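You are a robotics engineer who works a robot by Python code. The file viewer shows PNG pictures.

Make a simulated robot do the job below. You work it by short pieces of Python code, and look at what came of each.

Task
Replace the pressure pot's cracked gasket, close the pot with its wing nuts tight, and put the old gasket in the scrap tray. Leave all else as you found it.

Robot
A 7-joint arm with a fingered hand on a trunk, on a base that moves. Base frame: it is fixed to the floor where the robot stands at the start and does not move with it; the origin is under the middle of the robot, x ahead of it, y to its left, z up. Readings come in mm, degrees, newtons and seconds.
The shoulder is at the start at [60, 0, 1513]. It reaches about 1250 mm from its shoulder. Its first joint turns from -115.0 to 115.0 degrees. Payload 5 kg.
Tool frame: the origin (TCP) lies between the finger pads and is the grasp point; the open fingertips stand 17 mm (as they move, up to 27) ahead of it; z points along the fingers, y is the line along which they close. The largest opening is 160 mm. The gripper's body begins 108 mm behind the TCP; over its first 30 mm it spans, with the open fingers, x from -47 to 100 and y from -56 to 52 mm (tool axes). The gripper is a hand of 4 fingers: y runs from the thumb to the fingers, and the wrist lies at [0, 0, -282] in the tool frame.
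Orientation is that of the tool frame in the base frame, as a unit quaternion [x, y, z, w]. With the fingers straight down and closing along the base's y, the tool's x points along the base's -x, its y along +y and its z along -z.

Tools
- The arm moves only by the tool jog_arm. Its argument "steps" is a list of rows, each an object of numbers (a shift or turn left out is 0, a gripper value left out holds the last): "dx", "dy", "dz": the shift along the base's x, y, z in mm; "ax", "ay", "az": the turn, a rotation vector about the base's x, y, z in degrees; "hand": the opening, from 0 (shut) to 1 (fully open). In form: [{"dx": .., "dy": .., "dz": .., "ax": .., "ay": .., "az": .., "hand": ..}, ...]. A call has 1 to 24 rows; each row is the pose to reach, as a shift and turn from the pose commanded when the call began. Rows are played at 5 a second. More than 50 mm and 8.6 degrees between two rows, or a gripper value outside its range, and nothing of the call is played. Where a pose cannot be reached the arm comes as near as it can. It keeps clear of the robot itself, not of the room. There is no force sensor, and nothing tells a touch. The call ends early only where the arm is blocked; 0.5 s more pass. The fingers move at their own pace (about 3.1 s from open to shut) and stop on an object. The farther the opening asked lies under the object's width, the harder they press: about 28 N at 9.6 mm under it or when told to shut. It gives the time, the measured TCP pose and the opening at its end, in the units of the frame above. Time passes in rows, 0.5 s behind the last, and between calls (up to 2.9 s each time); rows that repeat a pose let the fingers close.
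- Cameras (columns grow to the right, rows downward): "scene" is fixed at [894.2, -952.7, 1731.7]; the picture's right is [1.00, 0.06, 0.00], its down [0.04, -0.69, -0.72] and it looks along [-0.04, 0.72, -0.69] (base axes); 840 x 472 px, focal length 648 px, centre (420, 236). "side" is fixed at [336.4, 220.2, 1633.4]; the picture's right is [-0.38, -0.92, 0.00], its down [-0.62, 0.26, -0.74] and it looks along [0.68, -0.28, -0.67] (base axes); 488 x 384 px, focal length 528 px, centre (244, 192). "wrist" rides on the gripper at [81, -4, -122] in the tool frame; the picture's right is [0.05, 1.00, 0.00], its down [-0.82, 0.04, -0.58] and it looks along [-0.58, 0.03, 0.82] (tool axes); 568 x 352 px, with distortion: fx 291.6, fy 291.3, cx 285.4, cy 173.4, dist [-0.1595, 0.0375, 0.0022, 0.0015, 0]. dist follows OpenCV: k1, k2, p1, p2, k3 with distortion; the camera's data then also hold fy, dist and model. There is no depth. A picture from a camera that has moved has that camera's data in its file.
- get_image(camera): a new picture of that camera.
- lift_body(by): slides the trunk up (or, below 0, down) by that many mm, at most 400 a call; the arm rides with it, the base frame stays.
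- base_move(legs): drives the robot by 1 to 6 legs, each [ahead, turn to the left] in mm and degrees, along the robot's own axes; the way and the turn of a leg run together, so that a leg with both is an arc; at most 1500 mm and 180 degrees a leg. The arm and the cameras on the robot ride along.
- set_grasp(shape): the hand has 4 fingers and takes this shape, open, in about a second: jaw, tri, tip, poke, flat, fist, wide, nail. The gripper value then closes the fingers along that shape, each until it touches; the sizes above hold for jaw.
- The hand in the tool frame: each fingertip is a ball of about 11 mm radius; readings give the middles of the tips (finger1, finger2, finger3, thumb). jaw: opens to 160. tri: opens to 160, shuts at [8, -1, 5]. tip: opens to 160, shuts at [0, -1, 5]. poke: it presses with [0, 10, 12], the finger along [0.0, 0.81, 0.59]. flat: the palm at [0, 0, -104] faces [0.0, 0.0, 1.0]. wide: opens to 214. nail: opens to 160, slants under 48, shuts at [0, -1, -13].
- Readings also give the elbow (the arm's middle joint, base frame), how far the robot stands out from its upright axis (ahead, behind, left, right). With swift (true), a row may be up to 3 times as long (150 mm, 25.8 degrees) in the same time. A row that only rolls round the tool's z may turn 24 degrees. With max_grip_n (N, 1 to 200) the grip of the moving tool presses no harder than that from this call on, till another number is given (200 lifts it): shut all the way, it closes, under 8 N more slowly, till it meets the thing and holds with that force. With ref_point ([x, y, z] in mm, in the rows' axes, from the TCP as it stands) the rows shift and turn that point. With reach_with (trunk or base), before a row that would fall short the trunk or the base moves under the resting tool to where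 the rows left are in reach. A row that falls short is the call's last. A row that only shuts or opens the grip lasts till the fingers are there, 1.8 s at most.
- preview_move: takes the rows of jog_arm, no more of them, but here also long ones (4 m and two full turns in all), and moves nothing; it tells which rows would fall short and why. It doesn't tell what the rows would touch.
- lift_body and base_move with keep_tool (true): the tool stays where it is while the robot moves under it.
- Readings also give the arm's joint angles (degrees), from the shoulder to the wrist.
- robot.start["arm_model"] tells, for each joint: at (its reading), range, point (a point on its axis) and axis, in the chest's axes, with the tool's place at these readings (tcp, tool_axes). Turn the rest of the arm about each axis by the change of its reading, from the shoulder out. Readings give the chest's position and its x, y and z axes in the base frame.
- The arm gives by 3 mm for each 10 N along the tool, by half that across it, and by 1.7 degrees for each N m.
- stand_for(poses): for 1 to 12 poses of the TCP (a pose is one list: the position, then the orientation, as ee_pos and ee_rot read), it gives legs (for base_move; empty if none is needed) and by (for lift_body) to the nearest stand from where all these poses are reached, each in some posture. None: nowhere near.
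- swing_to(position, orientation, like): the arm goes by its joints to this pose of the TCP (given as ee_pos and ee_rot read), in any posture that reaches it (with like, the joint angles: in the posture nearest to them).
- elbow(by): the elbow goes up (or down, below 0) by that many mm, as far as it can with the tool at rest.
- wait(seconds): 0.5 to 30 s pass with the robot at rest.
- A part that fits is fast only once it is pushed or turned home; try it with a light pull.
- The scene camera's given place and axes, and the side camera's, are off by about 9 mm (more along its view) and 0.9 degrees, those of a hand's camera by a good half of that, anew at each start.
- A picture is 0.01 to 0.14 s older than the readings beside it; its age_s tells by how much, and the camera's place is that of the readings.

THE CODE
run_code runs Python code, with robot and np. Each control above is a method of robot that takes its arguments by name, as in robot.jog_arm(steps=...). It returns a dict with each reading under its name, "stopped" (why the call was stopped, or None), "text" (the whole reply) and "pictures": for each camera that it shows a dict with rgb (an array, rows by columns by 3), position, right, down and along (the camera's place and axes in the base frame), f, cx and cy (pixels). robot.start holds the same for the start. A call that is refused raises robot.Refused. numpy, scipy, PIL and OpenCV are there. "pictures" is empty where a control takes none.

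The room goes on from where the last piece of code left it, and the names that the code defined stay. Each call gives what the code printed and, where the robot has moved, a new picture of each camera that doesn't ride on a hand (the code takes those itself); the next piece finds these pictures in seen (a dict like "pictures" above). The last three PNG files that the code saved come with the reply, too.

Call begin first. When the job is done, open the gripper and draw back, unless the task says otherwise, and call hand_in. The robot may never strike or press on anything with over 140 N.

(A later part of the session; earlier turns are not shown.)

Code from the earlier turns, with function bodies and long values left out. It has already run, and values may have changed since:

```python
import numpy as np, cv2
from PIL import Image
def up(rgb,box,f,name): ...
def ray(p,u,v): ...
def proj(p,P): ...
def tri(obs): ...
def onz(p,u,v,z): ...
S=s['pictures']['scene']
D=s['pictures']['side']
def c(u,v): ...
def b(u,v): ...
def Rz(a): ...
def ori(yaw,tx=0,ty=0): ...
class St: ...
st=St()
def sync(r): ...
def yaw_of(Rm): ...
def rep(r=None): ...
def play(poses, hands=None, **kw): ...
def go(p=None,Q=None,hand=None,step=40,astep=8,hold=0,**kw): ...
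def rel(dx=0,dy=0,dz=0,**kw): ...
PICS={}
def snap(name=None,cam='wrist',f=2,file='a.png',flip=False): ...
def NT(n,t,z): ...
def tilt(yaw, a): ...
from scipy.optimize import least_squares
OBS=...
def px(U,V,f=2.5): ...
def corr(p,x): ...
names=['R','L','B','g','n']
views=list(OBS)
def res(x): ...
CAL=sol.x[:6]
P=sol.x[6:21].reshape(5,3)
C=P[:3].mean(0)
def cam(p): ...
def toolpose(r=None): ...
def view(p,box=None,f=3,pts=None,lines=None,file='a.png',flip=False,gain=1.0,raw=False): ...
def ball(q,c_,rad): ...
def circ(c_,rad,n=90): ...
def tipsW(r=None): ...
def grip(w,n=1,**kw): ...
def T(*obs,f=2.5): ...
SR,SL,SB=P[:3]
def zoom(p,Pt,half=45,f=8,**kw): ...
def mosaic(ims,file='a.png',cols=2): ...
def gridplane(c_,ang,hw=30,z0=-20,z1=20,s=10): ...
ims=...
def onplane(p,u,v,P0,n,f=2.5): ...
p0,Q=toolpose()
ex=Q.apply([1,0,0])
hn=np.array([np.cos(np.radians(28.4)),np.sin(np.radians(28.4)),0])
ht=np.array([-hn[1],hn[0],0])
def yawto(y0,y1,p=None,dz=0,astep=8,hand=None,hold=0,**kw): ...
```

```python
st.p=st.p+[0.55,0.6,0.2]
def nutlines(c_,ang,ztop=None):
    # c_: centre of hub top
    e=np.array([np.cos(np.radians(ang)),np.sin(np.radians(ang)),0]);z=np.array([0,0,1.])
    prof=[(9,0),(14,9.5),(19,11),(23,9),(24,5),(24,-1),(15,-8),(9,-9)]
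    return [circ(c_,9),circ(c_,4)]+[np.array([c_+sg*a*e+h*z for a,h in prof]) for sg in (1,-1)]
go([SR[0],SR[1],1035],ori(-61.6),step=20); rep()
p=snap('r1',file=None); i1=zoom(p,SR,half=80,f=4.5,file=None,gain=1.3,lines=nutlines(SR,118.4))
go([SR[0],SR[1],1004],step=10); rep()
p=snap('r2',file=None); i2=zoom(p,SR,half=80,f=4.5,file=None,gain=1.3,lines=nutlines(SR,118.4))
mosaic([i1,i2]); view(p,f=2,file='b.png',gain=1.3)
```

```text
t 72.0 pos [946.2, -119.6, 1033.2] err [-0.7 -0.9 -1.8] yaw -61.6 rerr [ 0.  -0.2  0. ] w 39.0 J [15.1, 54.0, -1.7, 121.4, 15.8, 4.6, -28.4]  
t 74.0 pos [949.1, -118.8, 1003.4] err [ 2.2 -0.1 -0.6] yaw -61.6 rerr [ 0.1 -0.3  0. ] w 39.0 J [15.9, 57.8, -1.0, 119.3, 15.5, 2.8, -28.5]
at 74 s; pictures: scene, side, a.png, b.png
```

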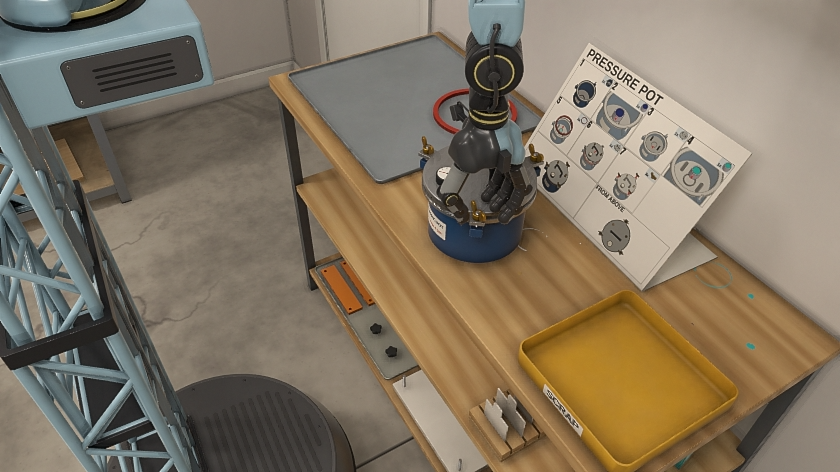

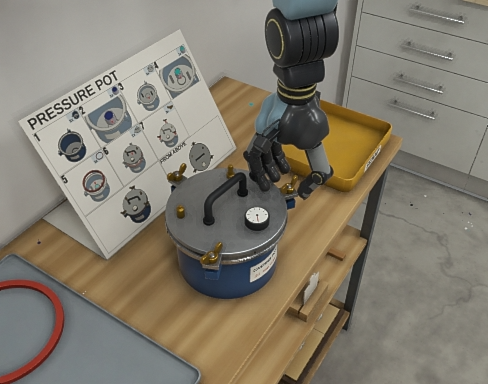

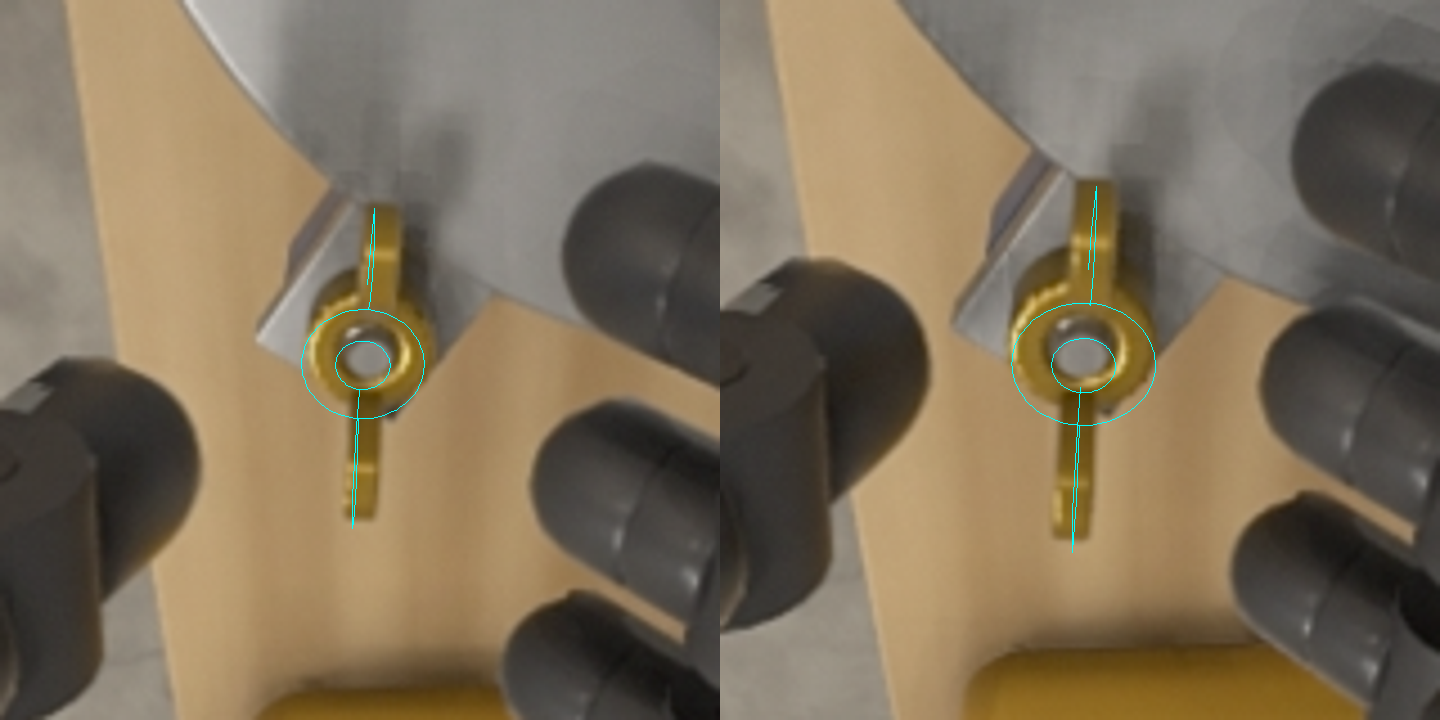

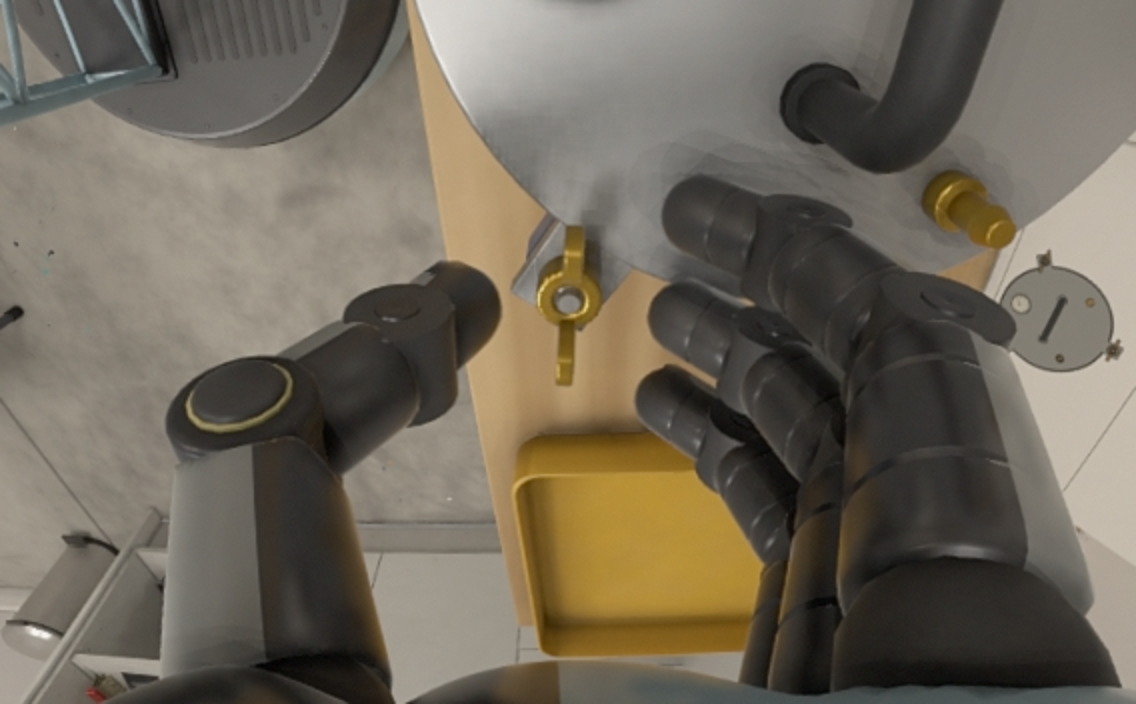

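```python
def addobs(name,key,Pt,duv,f):
    u,v=proj(cam(PICS[name]),Pt)[0]+np.array(duv)/f
    OBS.setdefault(name,{})[key]=((u+.5)*2.5-.5,(v+.5)*2.5-.5)
addobs('r1','R',SR,(2,-10),4.5); addobs('r2','R',SR,(0,-8),4.5)
def fit():
    global views,CAL,P,SR,SL,SB,C
    views=list(OBS)
    def res(x):
        out=[];P=x[6:21].reshape(5,3);E=x[21:].reshape(-1,6)
        for i,v in enumerate(views):
            q=corr(PICS[v],x[:6]+E[i])
            for n,uv in OBS[v].items(): out+=list((proj(q,P[names.index(n)])[0]-px(*uv))/0.5)
        return np.r_[out,x[:3]/5,x[3:6]/0.6,(E/np.array([.6,.6,.6,.12,.12,.12])).ravel(),(P[0,2]-P[1,2])/.3,(P[0,2]-P[2,2])/.3]
    sol=least_squares(res,np.r_[CAL,P.ravel(),np.zeros(6*len(views))])
    CAL=sol.x[:6];P=sol.x[6:21].reshape(5,3);SR,SL,SB=P[:3];C=P[:3].mean(0)
    print(CAL.round(2));print(P.round(1));print(np.sqrt(np.diag(np.linalg.inv(sol.jac.T@sol.jac)))[:21].round(2));print(sol.x[21:].reshape(-1,6).round(2))
fit()
print(Q.inv().apply(cam(PICS['r2'])['position']-PICS['r2']['position']))
view(PICS['r2'],f=2.5,gain=1.3,lines=[ball(cam(PICS['r2']),t,r_) for t,r_ in zip(tipsW(),(11,11,11,13))]+nutlines(SR,118.4)+[circ([C[0],C[1],979.5],104)])
```

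```text
[-0.34 -0.08 -7.42  0.   -0.19 -0.77]
[[ 946.8 -117.9  991.7]
 [ 849.2   63.7  991.6]
 [1055.7   57.5  991.7]
 [ 890.7  -31.1 1004.4]
 [1022.2  -35.  1005.7]]
[0.74 1.46 2.13 0.13 0.17 0.2  0.41 0.48 2.03 0.76 0.67 2.06 0.68 0.71
 2.06 0.47 0.44 2.12 0.48 0.47 2.12]
[[ 0.4  -0.09 -0.43 -0.01  0.09 -0.02]
 [-0.24  0.31 -0.01 -0.11 -0.15  0.21]
 [ 0.41  0.17  0.25 -0.06  0.14 -0.08]
 [-0.3  -0.31 -0.02  0.11 -0.04 -0.05]
 [ 0.17  0.09  0.03 -0.02  0.03 -0.02]
 [ 0.06 -0.23 -0.01  0.04  0.02 -0.01]
 [-0.45 -0.2   0.05  0.08 -0.08 -0.06]
 [-0.12  0.23  0.03 -0.03 -0.02 -0.  ]
 [ 0.06  0.03  0.   -0.    0.01  0.  ]]
[ 0.30778242  4.38791709 -5.98528214]
at 74 s; pictures: a.png
```

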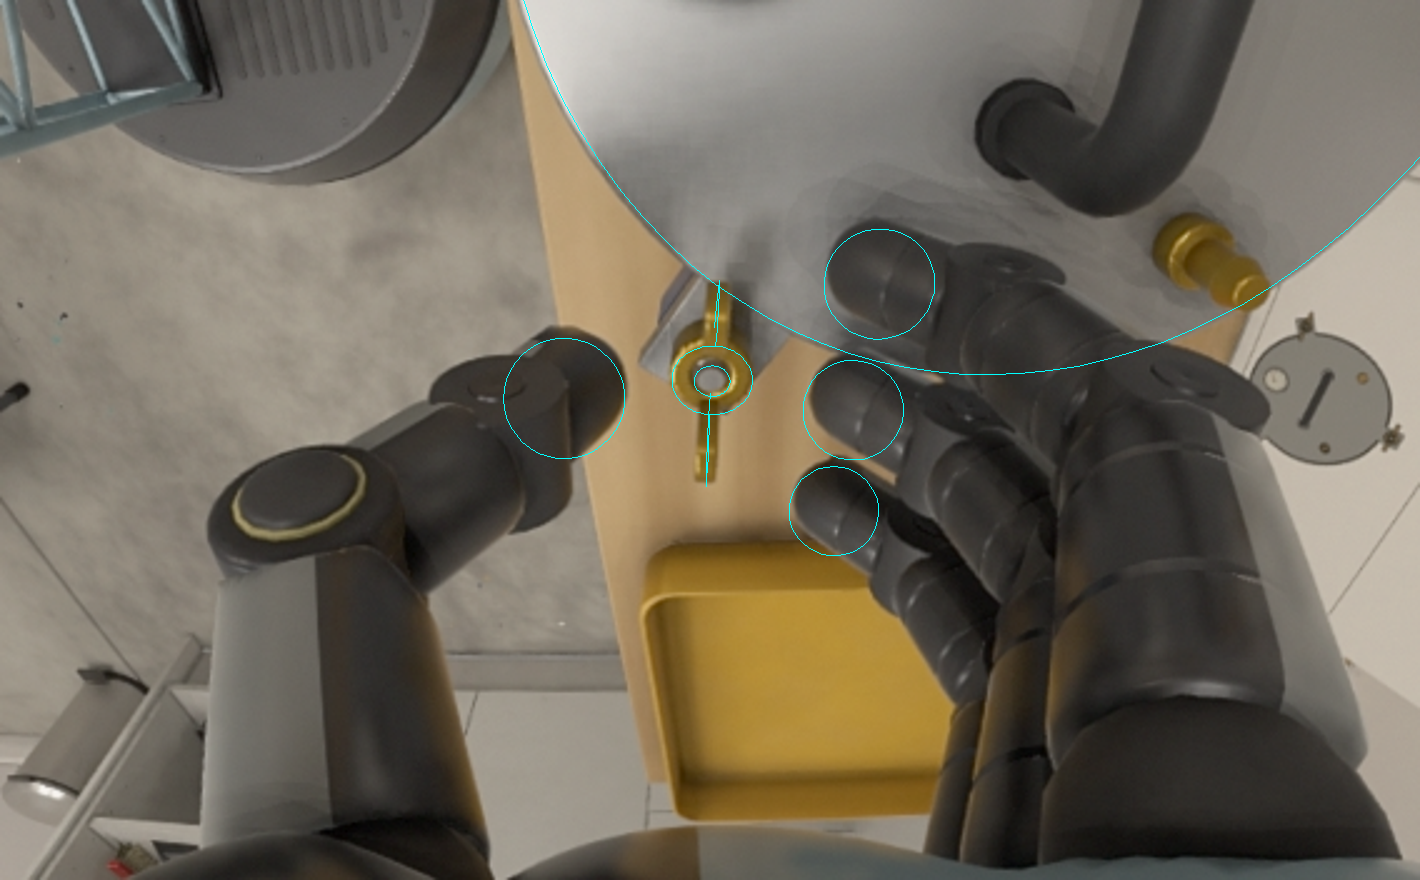

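```python
def gray(p): return cv2.cvtColor(p['rgb'],cv2.COLOR_RGB2GRAY).astype(np.float32)
def shift(p,q,box,m=14):
    x0,y0,x1,y1=box; a=gray(p)[y0:y1,x0:x1]; X0=max(0,x0-m);Y0=max(0,y0-m); b_=gray(q)[Y0:y1+m,X0:x1+m]
    a=cv2.resize(a,None,fx=4,fy=4,interpolation=cv2.INTER_CUBIC);b_=cv2.resize(b_,None,fx=4,fy=4,interpolation=cv2.INTER_CUBIC)
    c_=cv2.matchTemplate(b_,a,cv2.TM_CCOEFF_NORMED); _,mx,_,(u,v)=cv2.minMaxLoc(c_)
    def sub(a,b,c): return 0.5*(a-c)/(a-2*b+c)
    try: du=sub(*c_[v,u-1:u+2]);dv=sub(*c_[v-1:v+2,u])
    except: du=dv=0
    return np.array([(u+du)/4-(x0-X0),(v+dv)/4-(y0-Y0),mx]).round(2)
ref=PICS['r2']
for z in (1002,1000.5,999,997.5,996,994.5):
    go([SR[0],SR[1],z]); p=snap(file=None)
    sn=shift(ref,p,(268,135,302,168)); sf=shift(ref,p,(375,98,420,125),m=6); s2=shift(ref,p,(320,142,362,185),m=6)
    print(z,st.r['ee_pos'],'nut',sn,'f1',sf,'f2',s2,st.r['fingertips'][0])
    if np.hypot(*sf[:2])>0.8: break
go([SR[0],SR[1],1002])
```

```text
1002 [948.8, -118.1, 1002.0] nut [-0.92  3.24  0.98] f1 [-0.18 -0.    0.98] f2 [-0.03 -0.01  1.  ] [30.1, 29.7, 6.2]
1000.5 [949.0, -118.1, 1001.5] nut [-1.5   3.65  0.98] f1 [0.42 0.21 0.98] f2 [-0.33  0.09  0.99] [30.1, 29.7, 6.2]
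999 [949.3, -118.4, 1000.1] nut [-1.3   3.54  0.98] f1 [2.34 0.56 0.97] f2 [-0.23  0.11  0.99] [29.8, 31.0, 6.4]
at 76 s; pictures: scene, side
```

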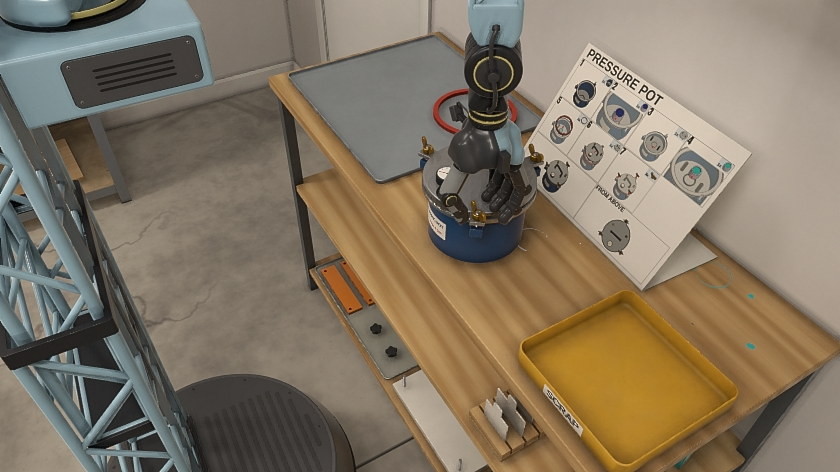

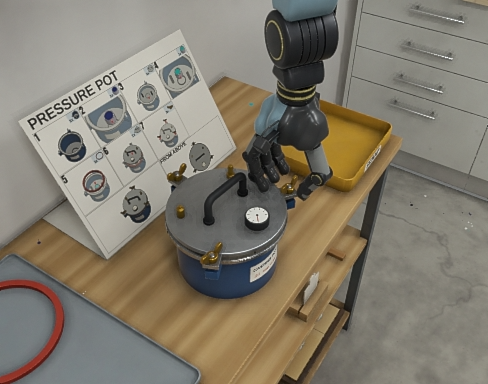

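```python
go([SR[0],SR[1],1060],step=20)
r=robot.lift_body(by=-170,keep_tool=True); st.r=r; rep()
sync(r); go([SR[0],SR[1],1040],ori(-61.6)); rep()
E=[]
for y in (-1.6,58.4,118.4,58.4,-1.6,-61.6):
    yawto(st.yaw,y,astep=12);rep(); E.append(np.array(st.r['ee_pos'])-st.p)
print(np.mean(E,0))
```

```text
t 80.5 pos [947.0, -118.1, 1060.6] err [ 0.2 -0.2  0.6] yaw -61.4 rerr [0.  0.  0.2] w 39.3 J [7.2, 31.4, -11.2, 126.2, 14.8, 23.6, -26.9]  
t 81.2 pos [946.9, -118.3, 1038.6] err [ 0.1 -0.4 -1.4] yaw -61.4 rerr [-0.1  0.1  0.2] w 39.3 J [8.1, 33.8, -10.1, 126.1, 15.5, 21.4, -27.6]  
t 82.5 pos [947.1, -119.1, 1039.3] err [ 0.3 -1.2 -0.7] yaw -1.7 rerr [ 0.1 -0.  -0.1] w 39.3 J [20.6, 33.3, 4.4, 126.3, -6.5, 20.5, -67.2]  
t 84.1 pos [947.1, -118.0, 1038.1] err [ 0.3 -0.1 -1.9] yaw 58.3 rerr [ 0.   0.2 -0.1] w 39.3 J [31.9, 34.6, 17.8, 126.2, -26.7, 22.8, -108.6]  
t 85.8 pos [947.2, -117.8, 1037.9] err [ 0.4  0.1 -2.1] yaw 118.4 rerr [-0.1  0.1  0. ] w 39.3 J [44.1, 38.0, 32.4, 126.2, -45.1, 27.9, -152.4]  
t 87.4 pos [947.0, -118.3, 1038.6] err [ 0.2 -0.4 -1.4] yaw 58.0 rerr [-0.3 -0.2 -0.4] w 39.3 J [32.4, 34.6, 18.4, 126.3, -27.9, 22.9, -107.2]  
t 88.7 pos [949.1, -117.1, 1038.1] err [ 2.3  0.8 -1.9] yaw -1.9 rerr [ 0.1 -0.1 -0.3] w 39.3 J [20.5, 33.4, 4.3, 126.0, -6.3, 20.7, -67.0]  
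t 90.0 pos [947.6, -118.0, 1039.2] err [ 0.8 -0.1 -0.8] yaw -62.1 rerr [ 0.1 -0.1 -0.5] w 39.3 J [8.8, 33.5, -9.2, 126.2, 14.3, 21.1, -25.9]  
[ 0.75303465 -0.10005808 -1.46666667]
at 90 s; pictures: scene, side
```

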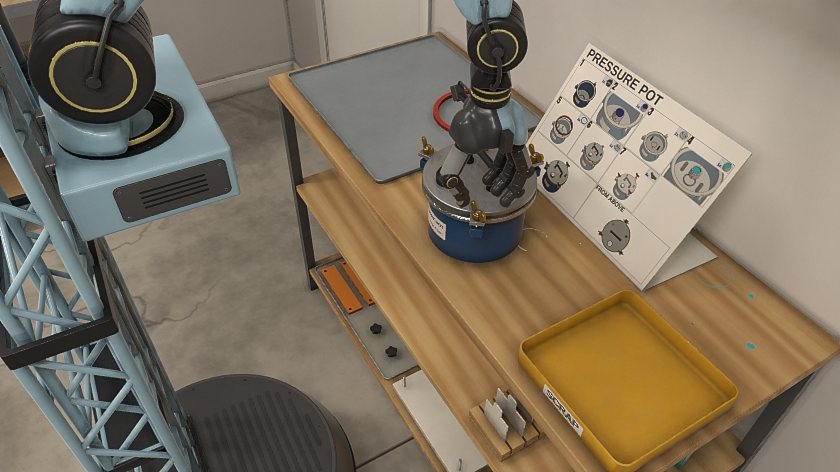

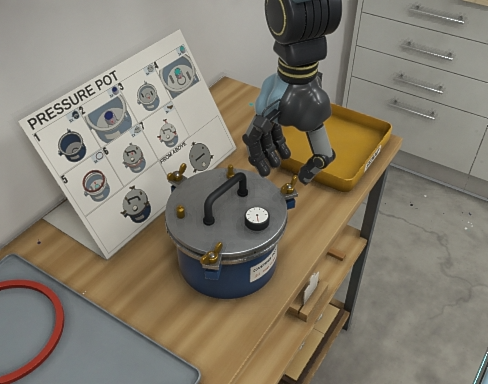

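```python
st.p=st.p+[0.6,-0.1,-1.4]
def npose(Sx,yaw,z,ox,oy=0):
    Q=ori(yaw); p=np.array([Sx[0],Sx[1],z])-Q.apply([ox,oy,0]); return p,Q
def turn(Sx,y0,y1,z0,z1,ox,oy=0,astep=8,hand=None,**kw):
    n=int(max(1,np.ceil(abs(y1-y0)/astep)))
    poses=[npose(Sx,y0+(y1-y0)*k/n,z0+(z1-z0)*k/n,ox,oy) for k in range(1,n+1)]
    st.yaw=y1
    return play(poses,[hand]*len(poses),**kw)
def potcheck():
    a=snap(cam='scene',file=None); b_=snap(cam='side',file=None)
    print('pot shift px scene',shift(S,a,(424,205,520,265),m=10),'side',shift(D,b_,(175,255,285,303),m=10))
go([SR[0],SR[1],1060]); yawto(-61.6,-241.6,astep=20); grip(30)
go(*npose(SR,-241.6,1025,15),step=20); go(*npose(SR,-241.6,1003.5,15),step=8); rep()
p=snap('g0',file=None); i1=zoom(p,SR,half=80,f=4.5,file=None,gain=1.3,lines=nutlines(SR,118.4))
potcheck()
view(p,f=2,file='b.png',gain=1.3); mosaic([i1],cols=1)
```

```text
t 96.5 pos [938.8, -104.7, 1003.8] err [-0.8  0.1  0.3] yaw 118.2 rerr [-0.1  0.3 -0.2] w 30.4 J [-22.8, 48.2, -45.2, 126.3, 66.9, 35.3, 110.1]  
pot shift px scene [-0.02  0.03  0.84] side [0.01 0.01 0.97]
at 97 s; pictures: scene, side, b.png, a.png
```

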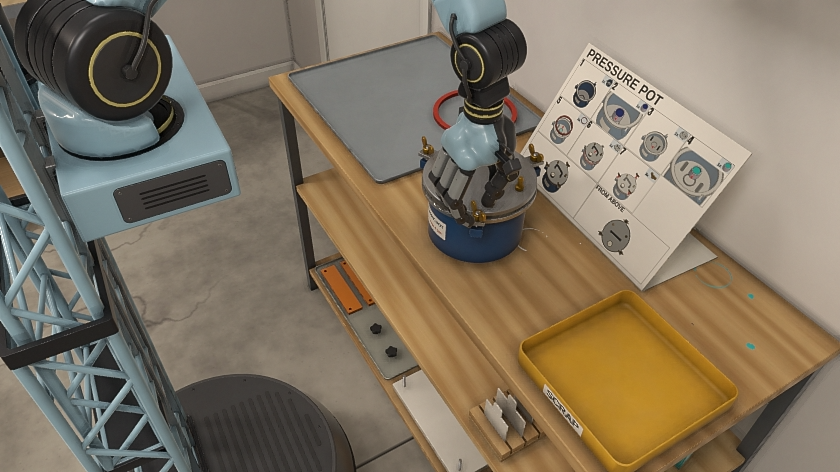

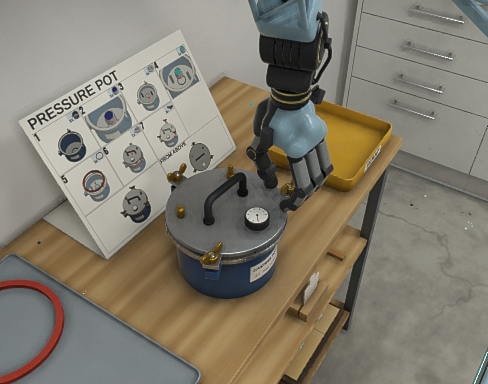

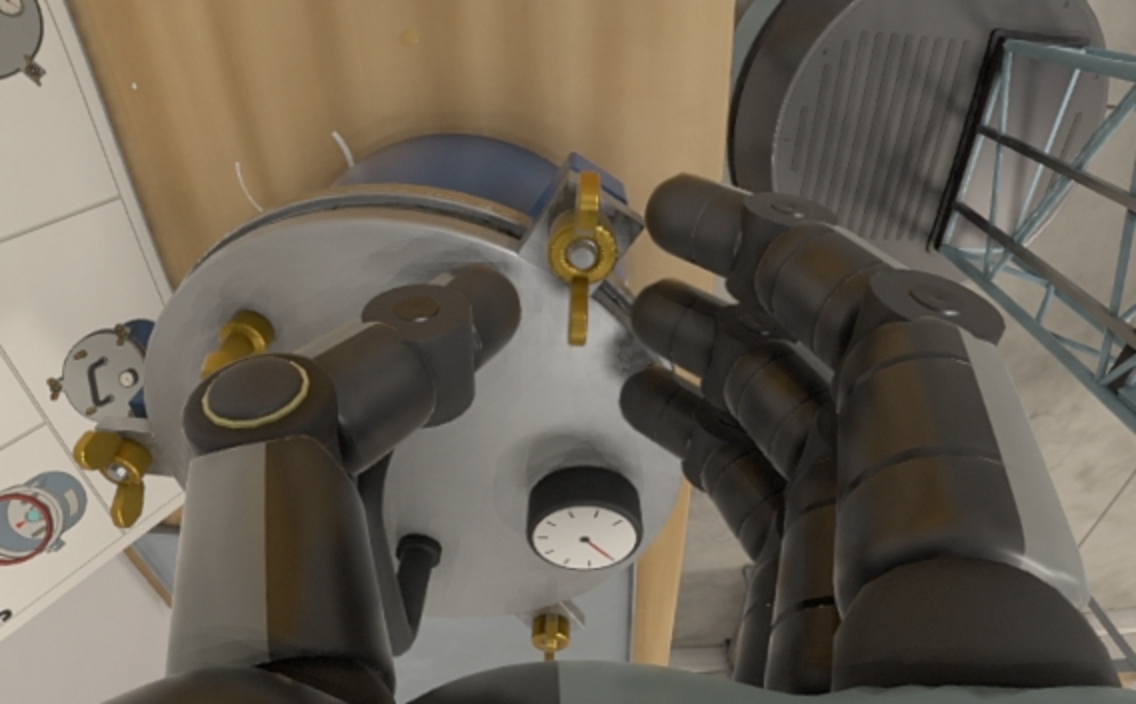

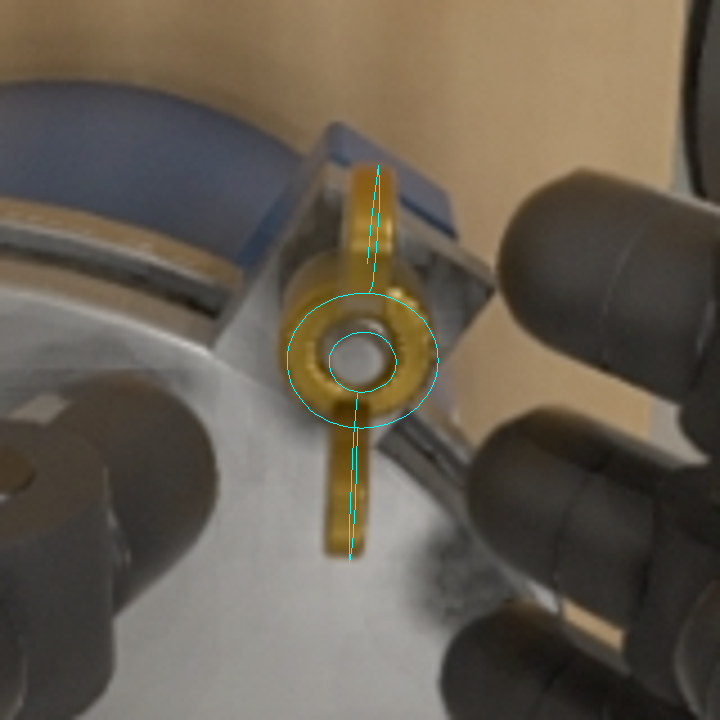

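```python
grip(0,3,max_grip_n=20); rep(); print(st.r['fingertips'])
p=snap('g1',file=None); i1=zoom(p,SR,half=80,f=4.5,file=None,gain=1.3,lines=nutlines(SR,118.4)); potcheck()
turn(SR,-241.6,-211.6,1003.5,1003.7,15,astep=4); rep(); print(st.r['fingertips'])
p=snap('g2',file=None); i2=zoom(p,SR,half=80,f=4.5,file=None,gain=1.3,lines=nutlines(SR,148.4)); potcheck()
mosaic([i1,i2])
```

```text
t 98.8 pos [940.3, -103.6, 1001.6] err [ 0.7  1.2 -1.9] yaw 118.0 rerr [ 0.1  0.1 -0.4] w 0.0 J [-22.8, 48.4, -45.3, 126.2, 66.9, 35.4, 110.4]  
[[29.6, 12.0, 6.1], [-0.9, 12.1, 5.8], [-29.4, 2.0, 3.4], [-0.7, -10.5, 4.3]]
pot shift px scene [-0.06  0.06  0.85] side [0.01 0.01 0.97]
t 100.8 pos [933.2, -111.0, 1002.3] err [-0.8 -0.9 -1.4] yaw 148.2 rerr [-0.1  0.  -0.2] w 0.0 J [-18.5, 45.2, -39.9, 127.3, 63.0, 30.7, 82.2]  
[[30.3, 10.6, 5.6], [0.0, 12.0, 6.8], [-29.4, 2.0, 3.4], [0.0, -9.9, 3.3]]
pot shift px scene [0.01 0.14 0.85] side [0.01 0.01 0.97]
at 101 s; pictures: scene, side, a.png
```

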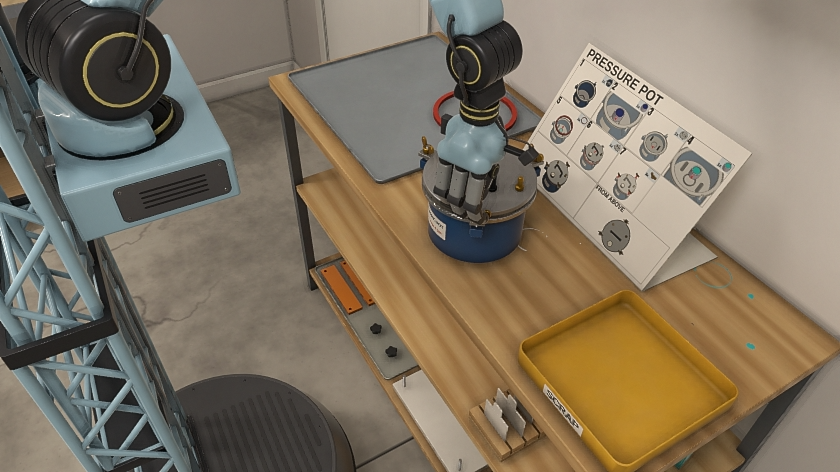

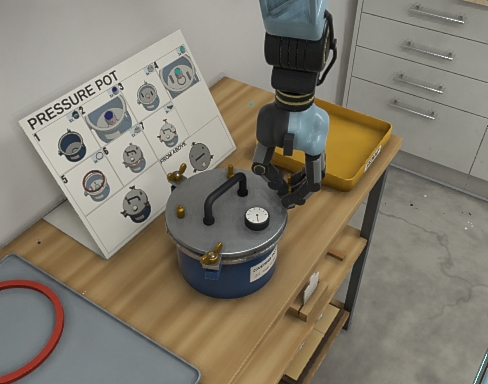

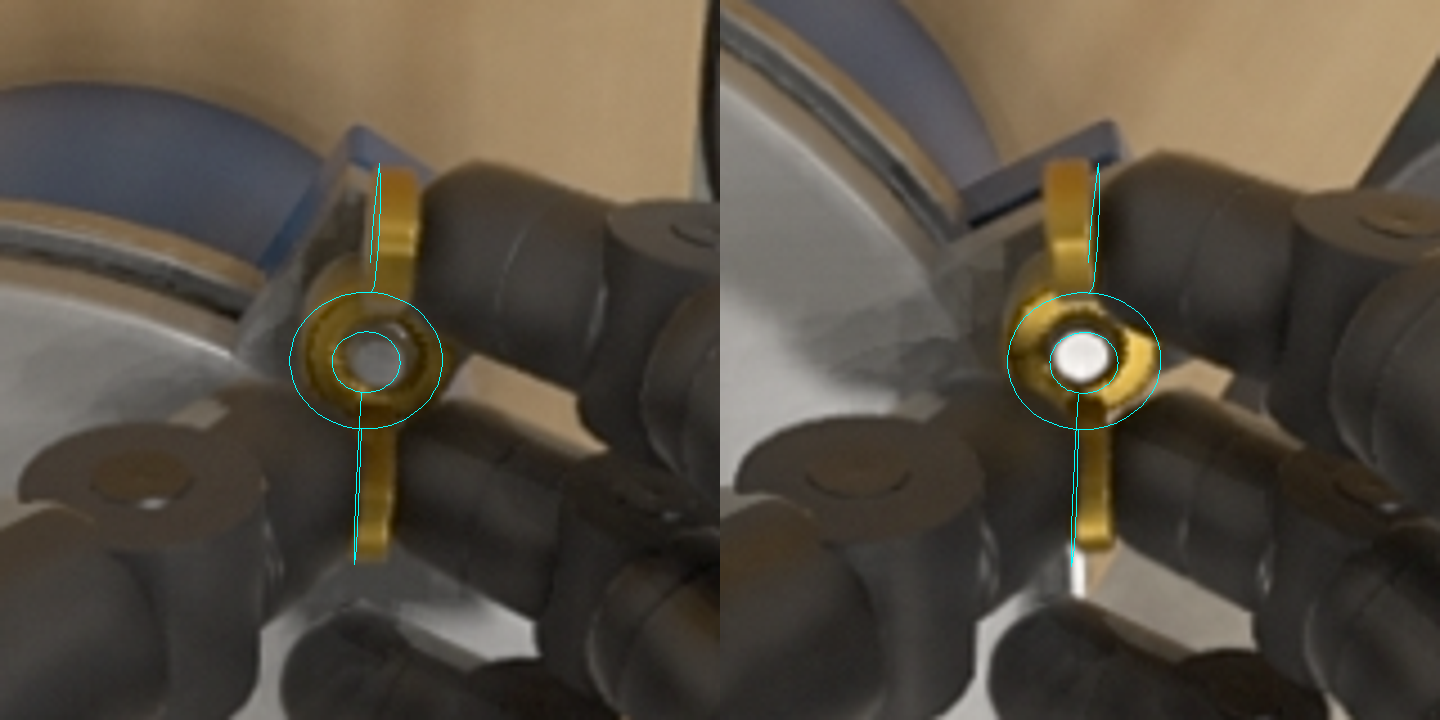

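```python
turn(SR,-211.6,-61.6,1003.7,1004.7,15,astep=7); rep(); print(st.r['fingertips'])
p=snap('g3',file=None); i1=zoom(p,SR,half=80,f=4.5,file=None,gain=1.3,lines=nutlines(SR,118.4)); potcheck()
grip(30,2); rep()
p=snap('g4',file=None); i2=zoom(p,SR,half=80,f=4.5,file=None,gain=1.3,lines=nutlines(SR,118.4)); potcheck()
mosaic([i1,i2])
```

```text
t 105.6 pos [953.5, -132.9, 1004.1] err [-0.4 -1.8 -0.6] yaw -61.8 rerr [-0.1  0.1 -0.2] w 0.0 J [10.5, 37.8, -9.1, 125.4, 17.9, 17.9, -31.1]  
[[30.3, 7.8, 4.7], [-0.3, 13.0, 5.9], [-30.8, 1.0, 2.8], [-0.2, -9.9, 3.9]]
pot shift px scene [-0.04  0.01  0.82] side [ 0.01 -0.01  0.97]
t 107.4 pos [953.6, -129.6, 1003.7] err [-0.3  1.5 -1. ] yaw -61.8 rerr [-0.2 -0.  -0.2] w 30.8 J [10.3, 37.8, -9.2, 125.4, 17.9, 18.1, -30.9]  
pot shift px scene [-0.01 -0.04  0.78] side [ 0.01 -0.01  0.97]
at 107 s; pictures: scene, side, a.png
```

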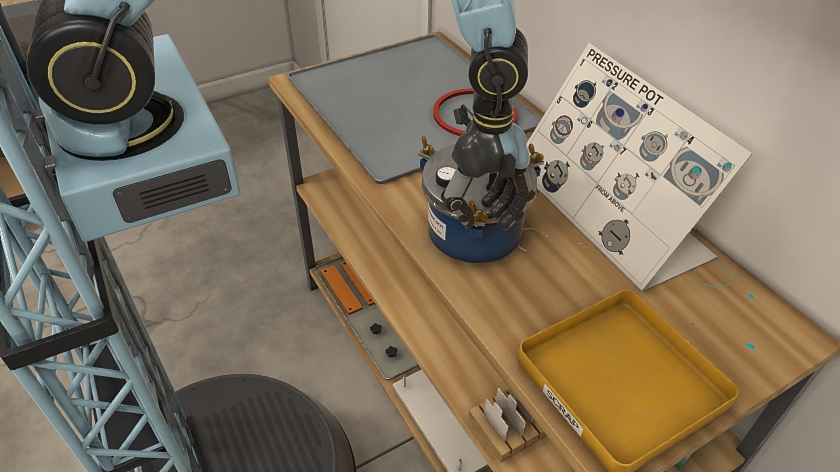

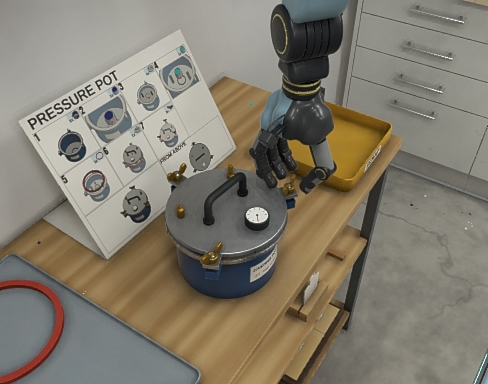

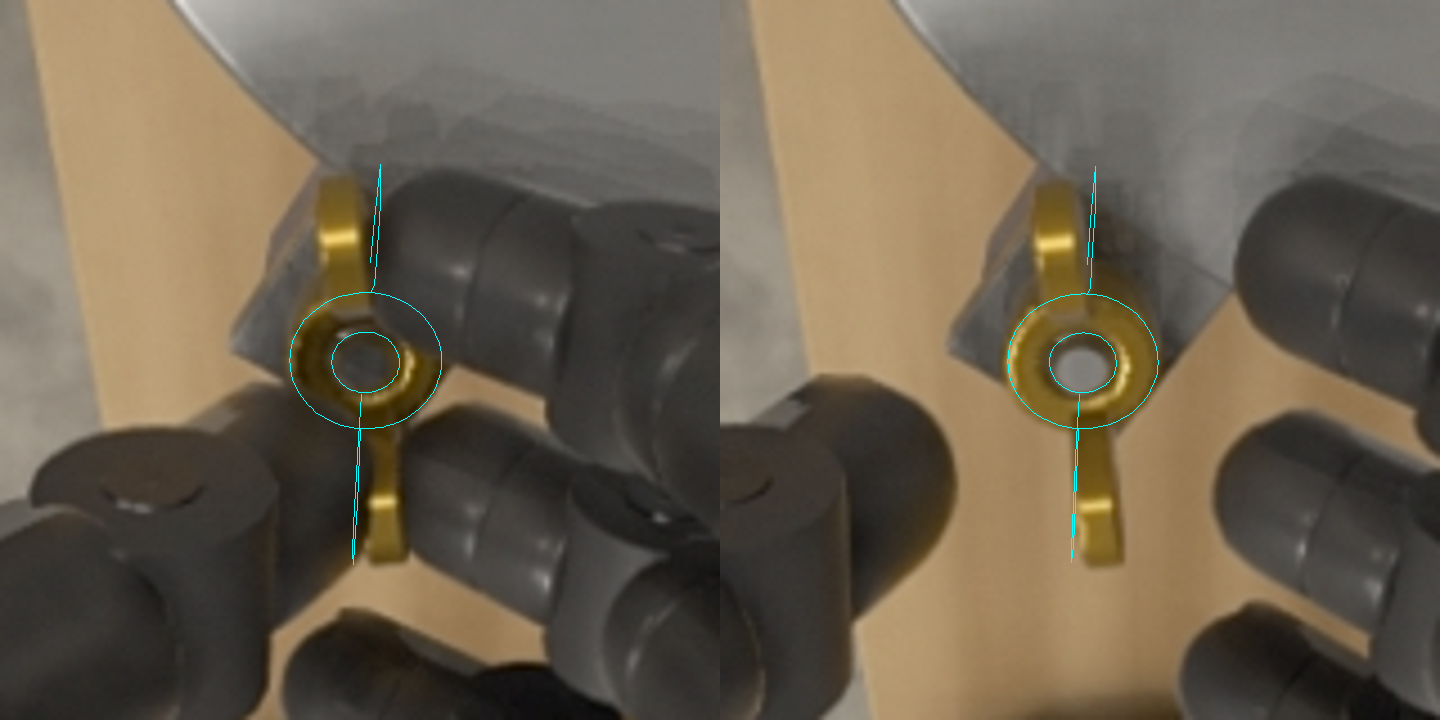

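```python
def brass(p):
    hsv=cv2.cvtColor(p['rgb'],cv2.COLOR_RGB2HSV).astype(float); a=p['rgb'].astype(float)+1
    return np.clip((0.47-a[...,2]/a[...,0])/0.14+0.5,0,1)
PROF=np.array([(8,-9),(8,-1),(13.5,9.5),(18.5,11),(22.5,9.5),(24,5),(24,-1),(16,-8)],float)
def nutparts(th=4.8):
    t=np.linspace(0,2*np.pi,24,endpoint=False)
    hub=np.array([[9*np.cos(a),9*np.sin(a),z] for a in t for z in (0,-10)])
    return [hub]+[np.array([[sg*a,y,h] for a,h in PROF for y in (-th/2,th/2)]) for sg in (1,-1)]
NP=nutparts()
def render(q,c_,Rn,box,ss=4):
    x0,y0,x1,y1=box; M=np.zeros(((y1-y0)*ss,(x1-x0)*ss),np.uint8)
    def poly(X,val):
        uv=((proj(q,c_+Rn.apply(X))-[x0,y0]+.5)*ss-.5)*16
        cv2.fillConvexPoly(M,cv2.convexHull(uv.round().astype(np.int32)),val,cv2.LINE_AA,4)
    poly(NP[0],255); poly(circ([0,0,0],4.0,20),0); poly(NP[1],255); poly(NP[2],255)
    return cv2.resize(M,(x1-x0,y1-y0),interpolation=cv2.INTER_AREA)/255.
from scipy.optimize import minimize
def nutfit(p,c0,a0=None,mode='z',half=40,show=False):
    q=cam(p); u,v=proj(q,c0)[0]; box=(int(u-half),max(0,int(v-half)),int(u+half),int(v+half))
    m=brass(p)[box[1]:box[3],box[0]:box[2]]
    side=np.array(q['right'])*[1,1,0]; side/=np.linalg.norm(side)
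    def cen(x): return np.array(c0)+(np.array([0,0,x[1]])+side*x[2] if mode=='z' else np.array([x[1],x[2],0]))
    f=lambda x:((render(q,cen(x),Rz(x[0]),box)-m)**2).sum()
    A=np.arange(0,180,6) if a0 is None else a0+np.arange(-30,31,5)
    best=min(((f([a,d1,d2]),a,d1,d2) for a in A for d1 in (-3,0,3) for d2 in (-3,0,3)))
    x0=np.array(best[1:],float); s_=minimize(f,x0,method='Nelder-Mead',options=dict(initial_simplex=np.vstack([x0,x0+np.diag([3,1.5,1.5])]),xatol=.05,fatol=.05))
    return cen(s_.x),s_.x[0],s_.fun
for n in ('r1','r2','g0','g4','v2','v1','v6'):
    c_,a,e=nutfit(PICS[n],SR); print(n,c_.round(1),round(a,1),round(e))
Image.fromarray((brass(PICS['g4'])*255).astype(np.uint8)).resize((1136,704)).save('a.png')
```

```text
r1 [ 947.7 -117.4  991.3] 117.6 286
r2 [ 946.5 -118.1  989.9] 117.6 425
g0 [ 947.4 -117.6  989.8] 117.9 142
g4 [ 946.4 -118.1  993.5] 129.1 415
v2 [ 946.9 -117.9  988.5] 119.3 158
v1 [ 946.9 -118.1  992.9] 118.9 476
v6 [ 946.8 -118.   991.8] 106.1 390
at 107 s; pictures: a.png
```

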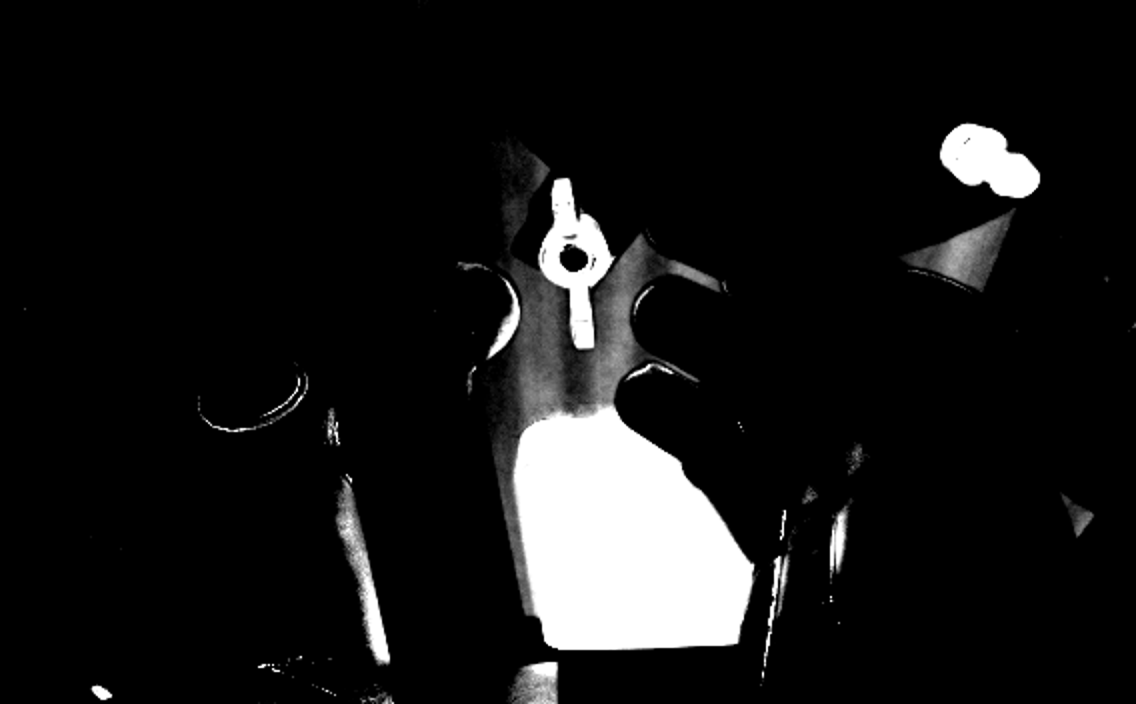

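```python
def brass(p):
    a=p['rgb'].astype(float)+1
    return np.clip((0.385-a[...,2]/a[...,0])/0.08+0.5,0,1)*(a[...,0]>45)
def regrip(Sx,y,z,ox,zup=1048):
    go(*npose(Sx,st.yaw,zup-15,ox if False else st.ox),step=25)
    go(*npose(Sx,st.yaw,zup,0)); yawto(st.yaw,y,astep=22)
    go(*npose(Sx,y,zup-18,ox)); go(*npose(Sx,y,z,ox),step=10); st.ox=ox
st.ox=15
def zz(p,Sx,ang=None,**kw): return zoom(p,Sx,half=80,f=4.5,file=None,gain=1.3,lines=None if ang is None else nutlines(Sx,ang),**kw)
regrip(SR,129-360,1004.7,15); rep()
p=snap('g5',file=None); print(nutfit(p,SR,129))
grip(0,2,max_grip_n=15)
turn(SR,-231,-61.6,1004.7,1005.7,15,astep=7.2); rep()
p1=snap('g6',file=None)
rel(dz=2); rep(); p2=snap('g7',file=None)
print('nut',shift(p1,p2,(272,90,300,140),m=6),'lug',shift(p1,p2,(235,60,272,125),m=6))
rel(dz=-2); potcheck()
mosaic([zz(p1,SR),zz(p2,SR)])
```

```text
t 113.4 pos [935.7, -106.3, 1004.8] err [-1.6 -0.   0.1] yaw 129.1 rerr [0.1 0.2 0.1] w 30.8 J [-22.2, 47.7, -44.6, 126.7, 66.4, 34.6, 99.3]  
(array([ 945.7318751 , -118.89953379,  993.46985677]), np.float64(130.36985200269373), np.float64(182.69220826230733))
t 121.2 pos [954.6, -131.6, 1005.9] err [ 0.7 -0.5  0.2] yaw -61.6 rerr [-0.2 -0.   0. ] w 0.0 J [9.7, 37.7, -10.1, 125.4, 19.7, 18.3, -33.0]  
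t 121.5 pos [954.6, -131.7, 1006.3] err [ 0.7 -0.6 -1.4] yaw -61.6 rerr [-0.2 -0.   0. ] w 0.0 J [9.7, 37.6, -10.1, 125.5, 19.7, 18.3, -33.0]  
nut [-0.53 -0.19  0.97] lug [-0.18 -1.4   0.99]
pot shift px scene [-0.   -0.01  0.83] side [ 0.   -0.01  0.97]
at 122 s; pictures: scene, side, a.png
```

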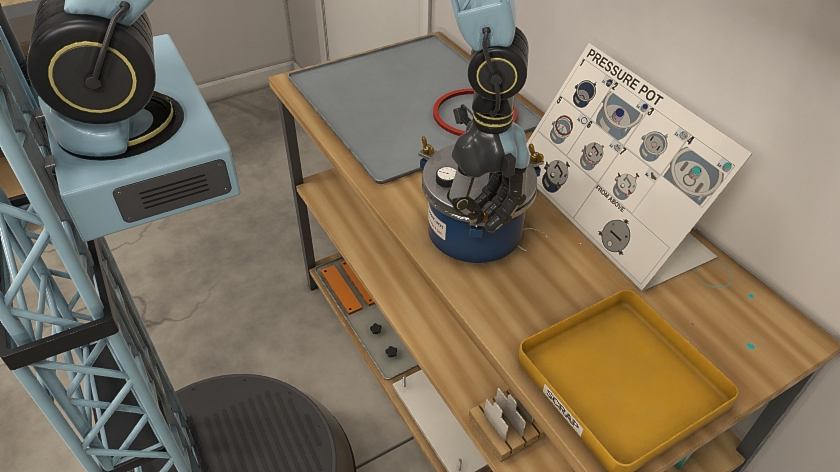

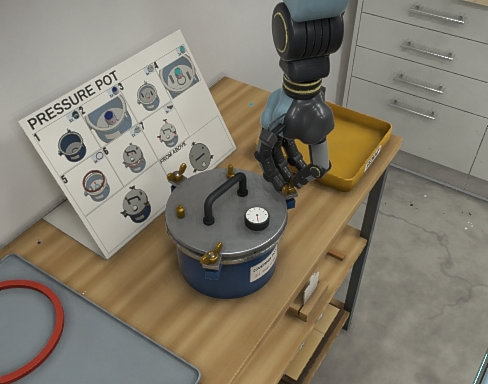

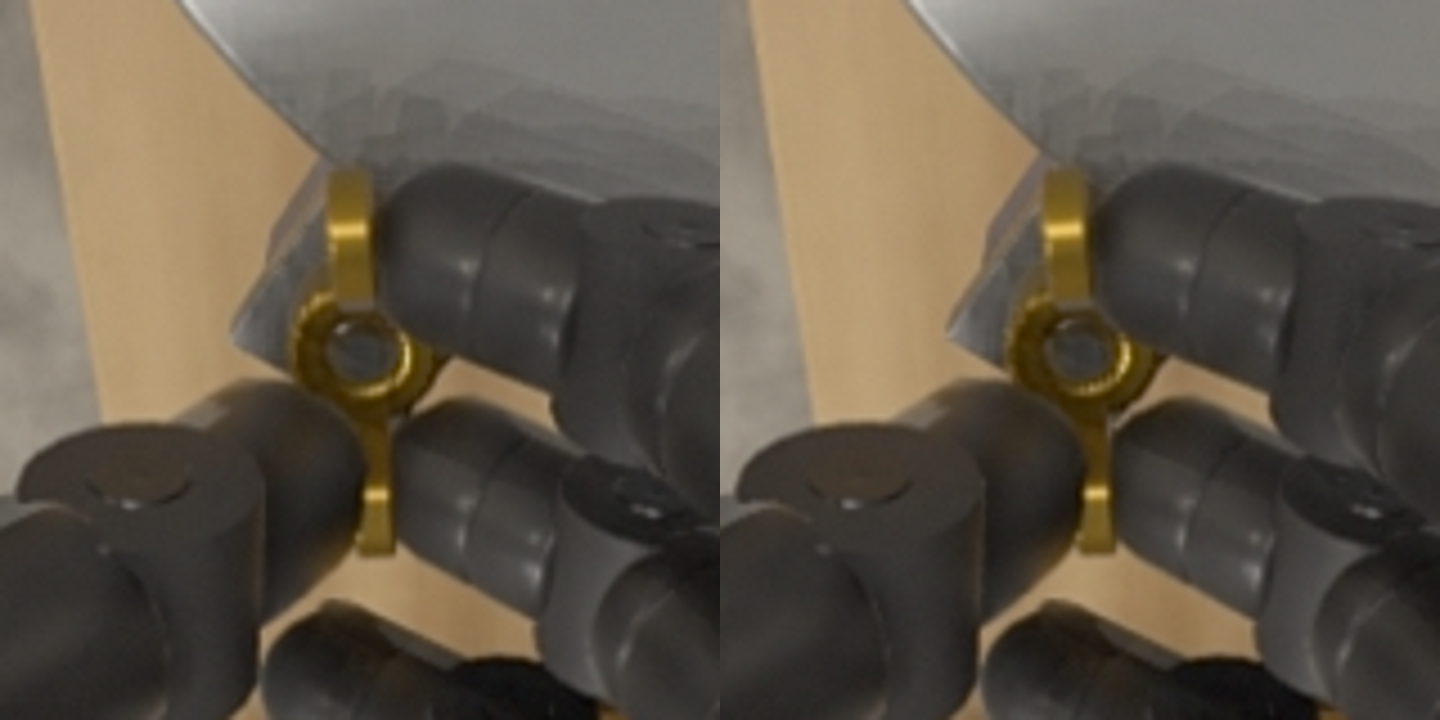

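```python
robot.wait(seconds=0.5); p1=snap('g6',file=None)
rel(dz=4,step=2,hold=2); rep(); p2=snap('g7',file=None)
print('nut',shift(p1,p2,(272,90,300,140),m=8),'lug',shift(p1,p2,(235,60,272,125),m=8),'table',shift(p1,p2,(200,40,240,120),m=8)); potcheck()
mosaic([zz(p1,SR),zz(p2,SR)])
```

```text
t 123.5 pos [954.1, -130.8, 1006.6] err [ 0.2  0.3 -3.1] yaw -61.6 rerr [0. 0. 0.] w 0.0 J [9.6, 37.5, -10.2, 125.5, 19.7, 18.4, -32.8]  
nut [-0.24 -0.98  0.97] lug [-0.07 -0.78  0.99] table [ 0.28 -0.45  1.  ]
pot shift px scene [ 0.01 -0.02  0.84] side [-0.   -0.02  0.97]
at 124 s; pictures: scene, side, a.png
```

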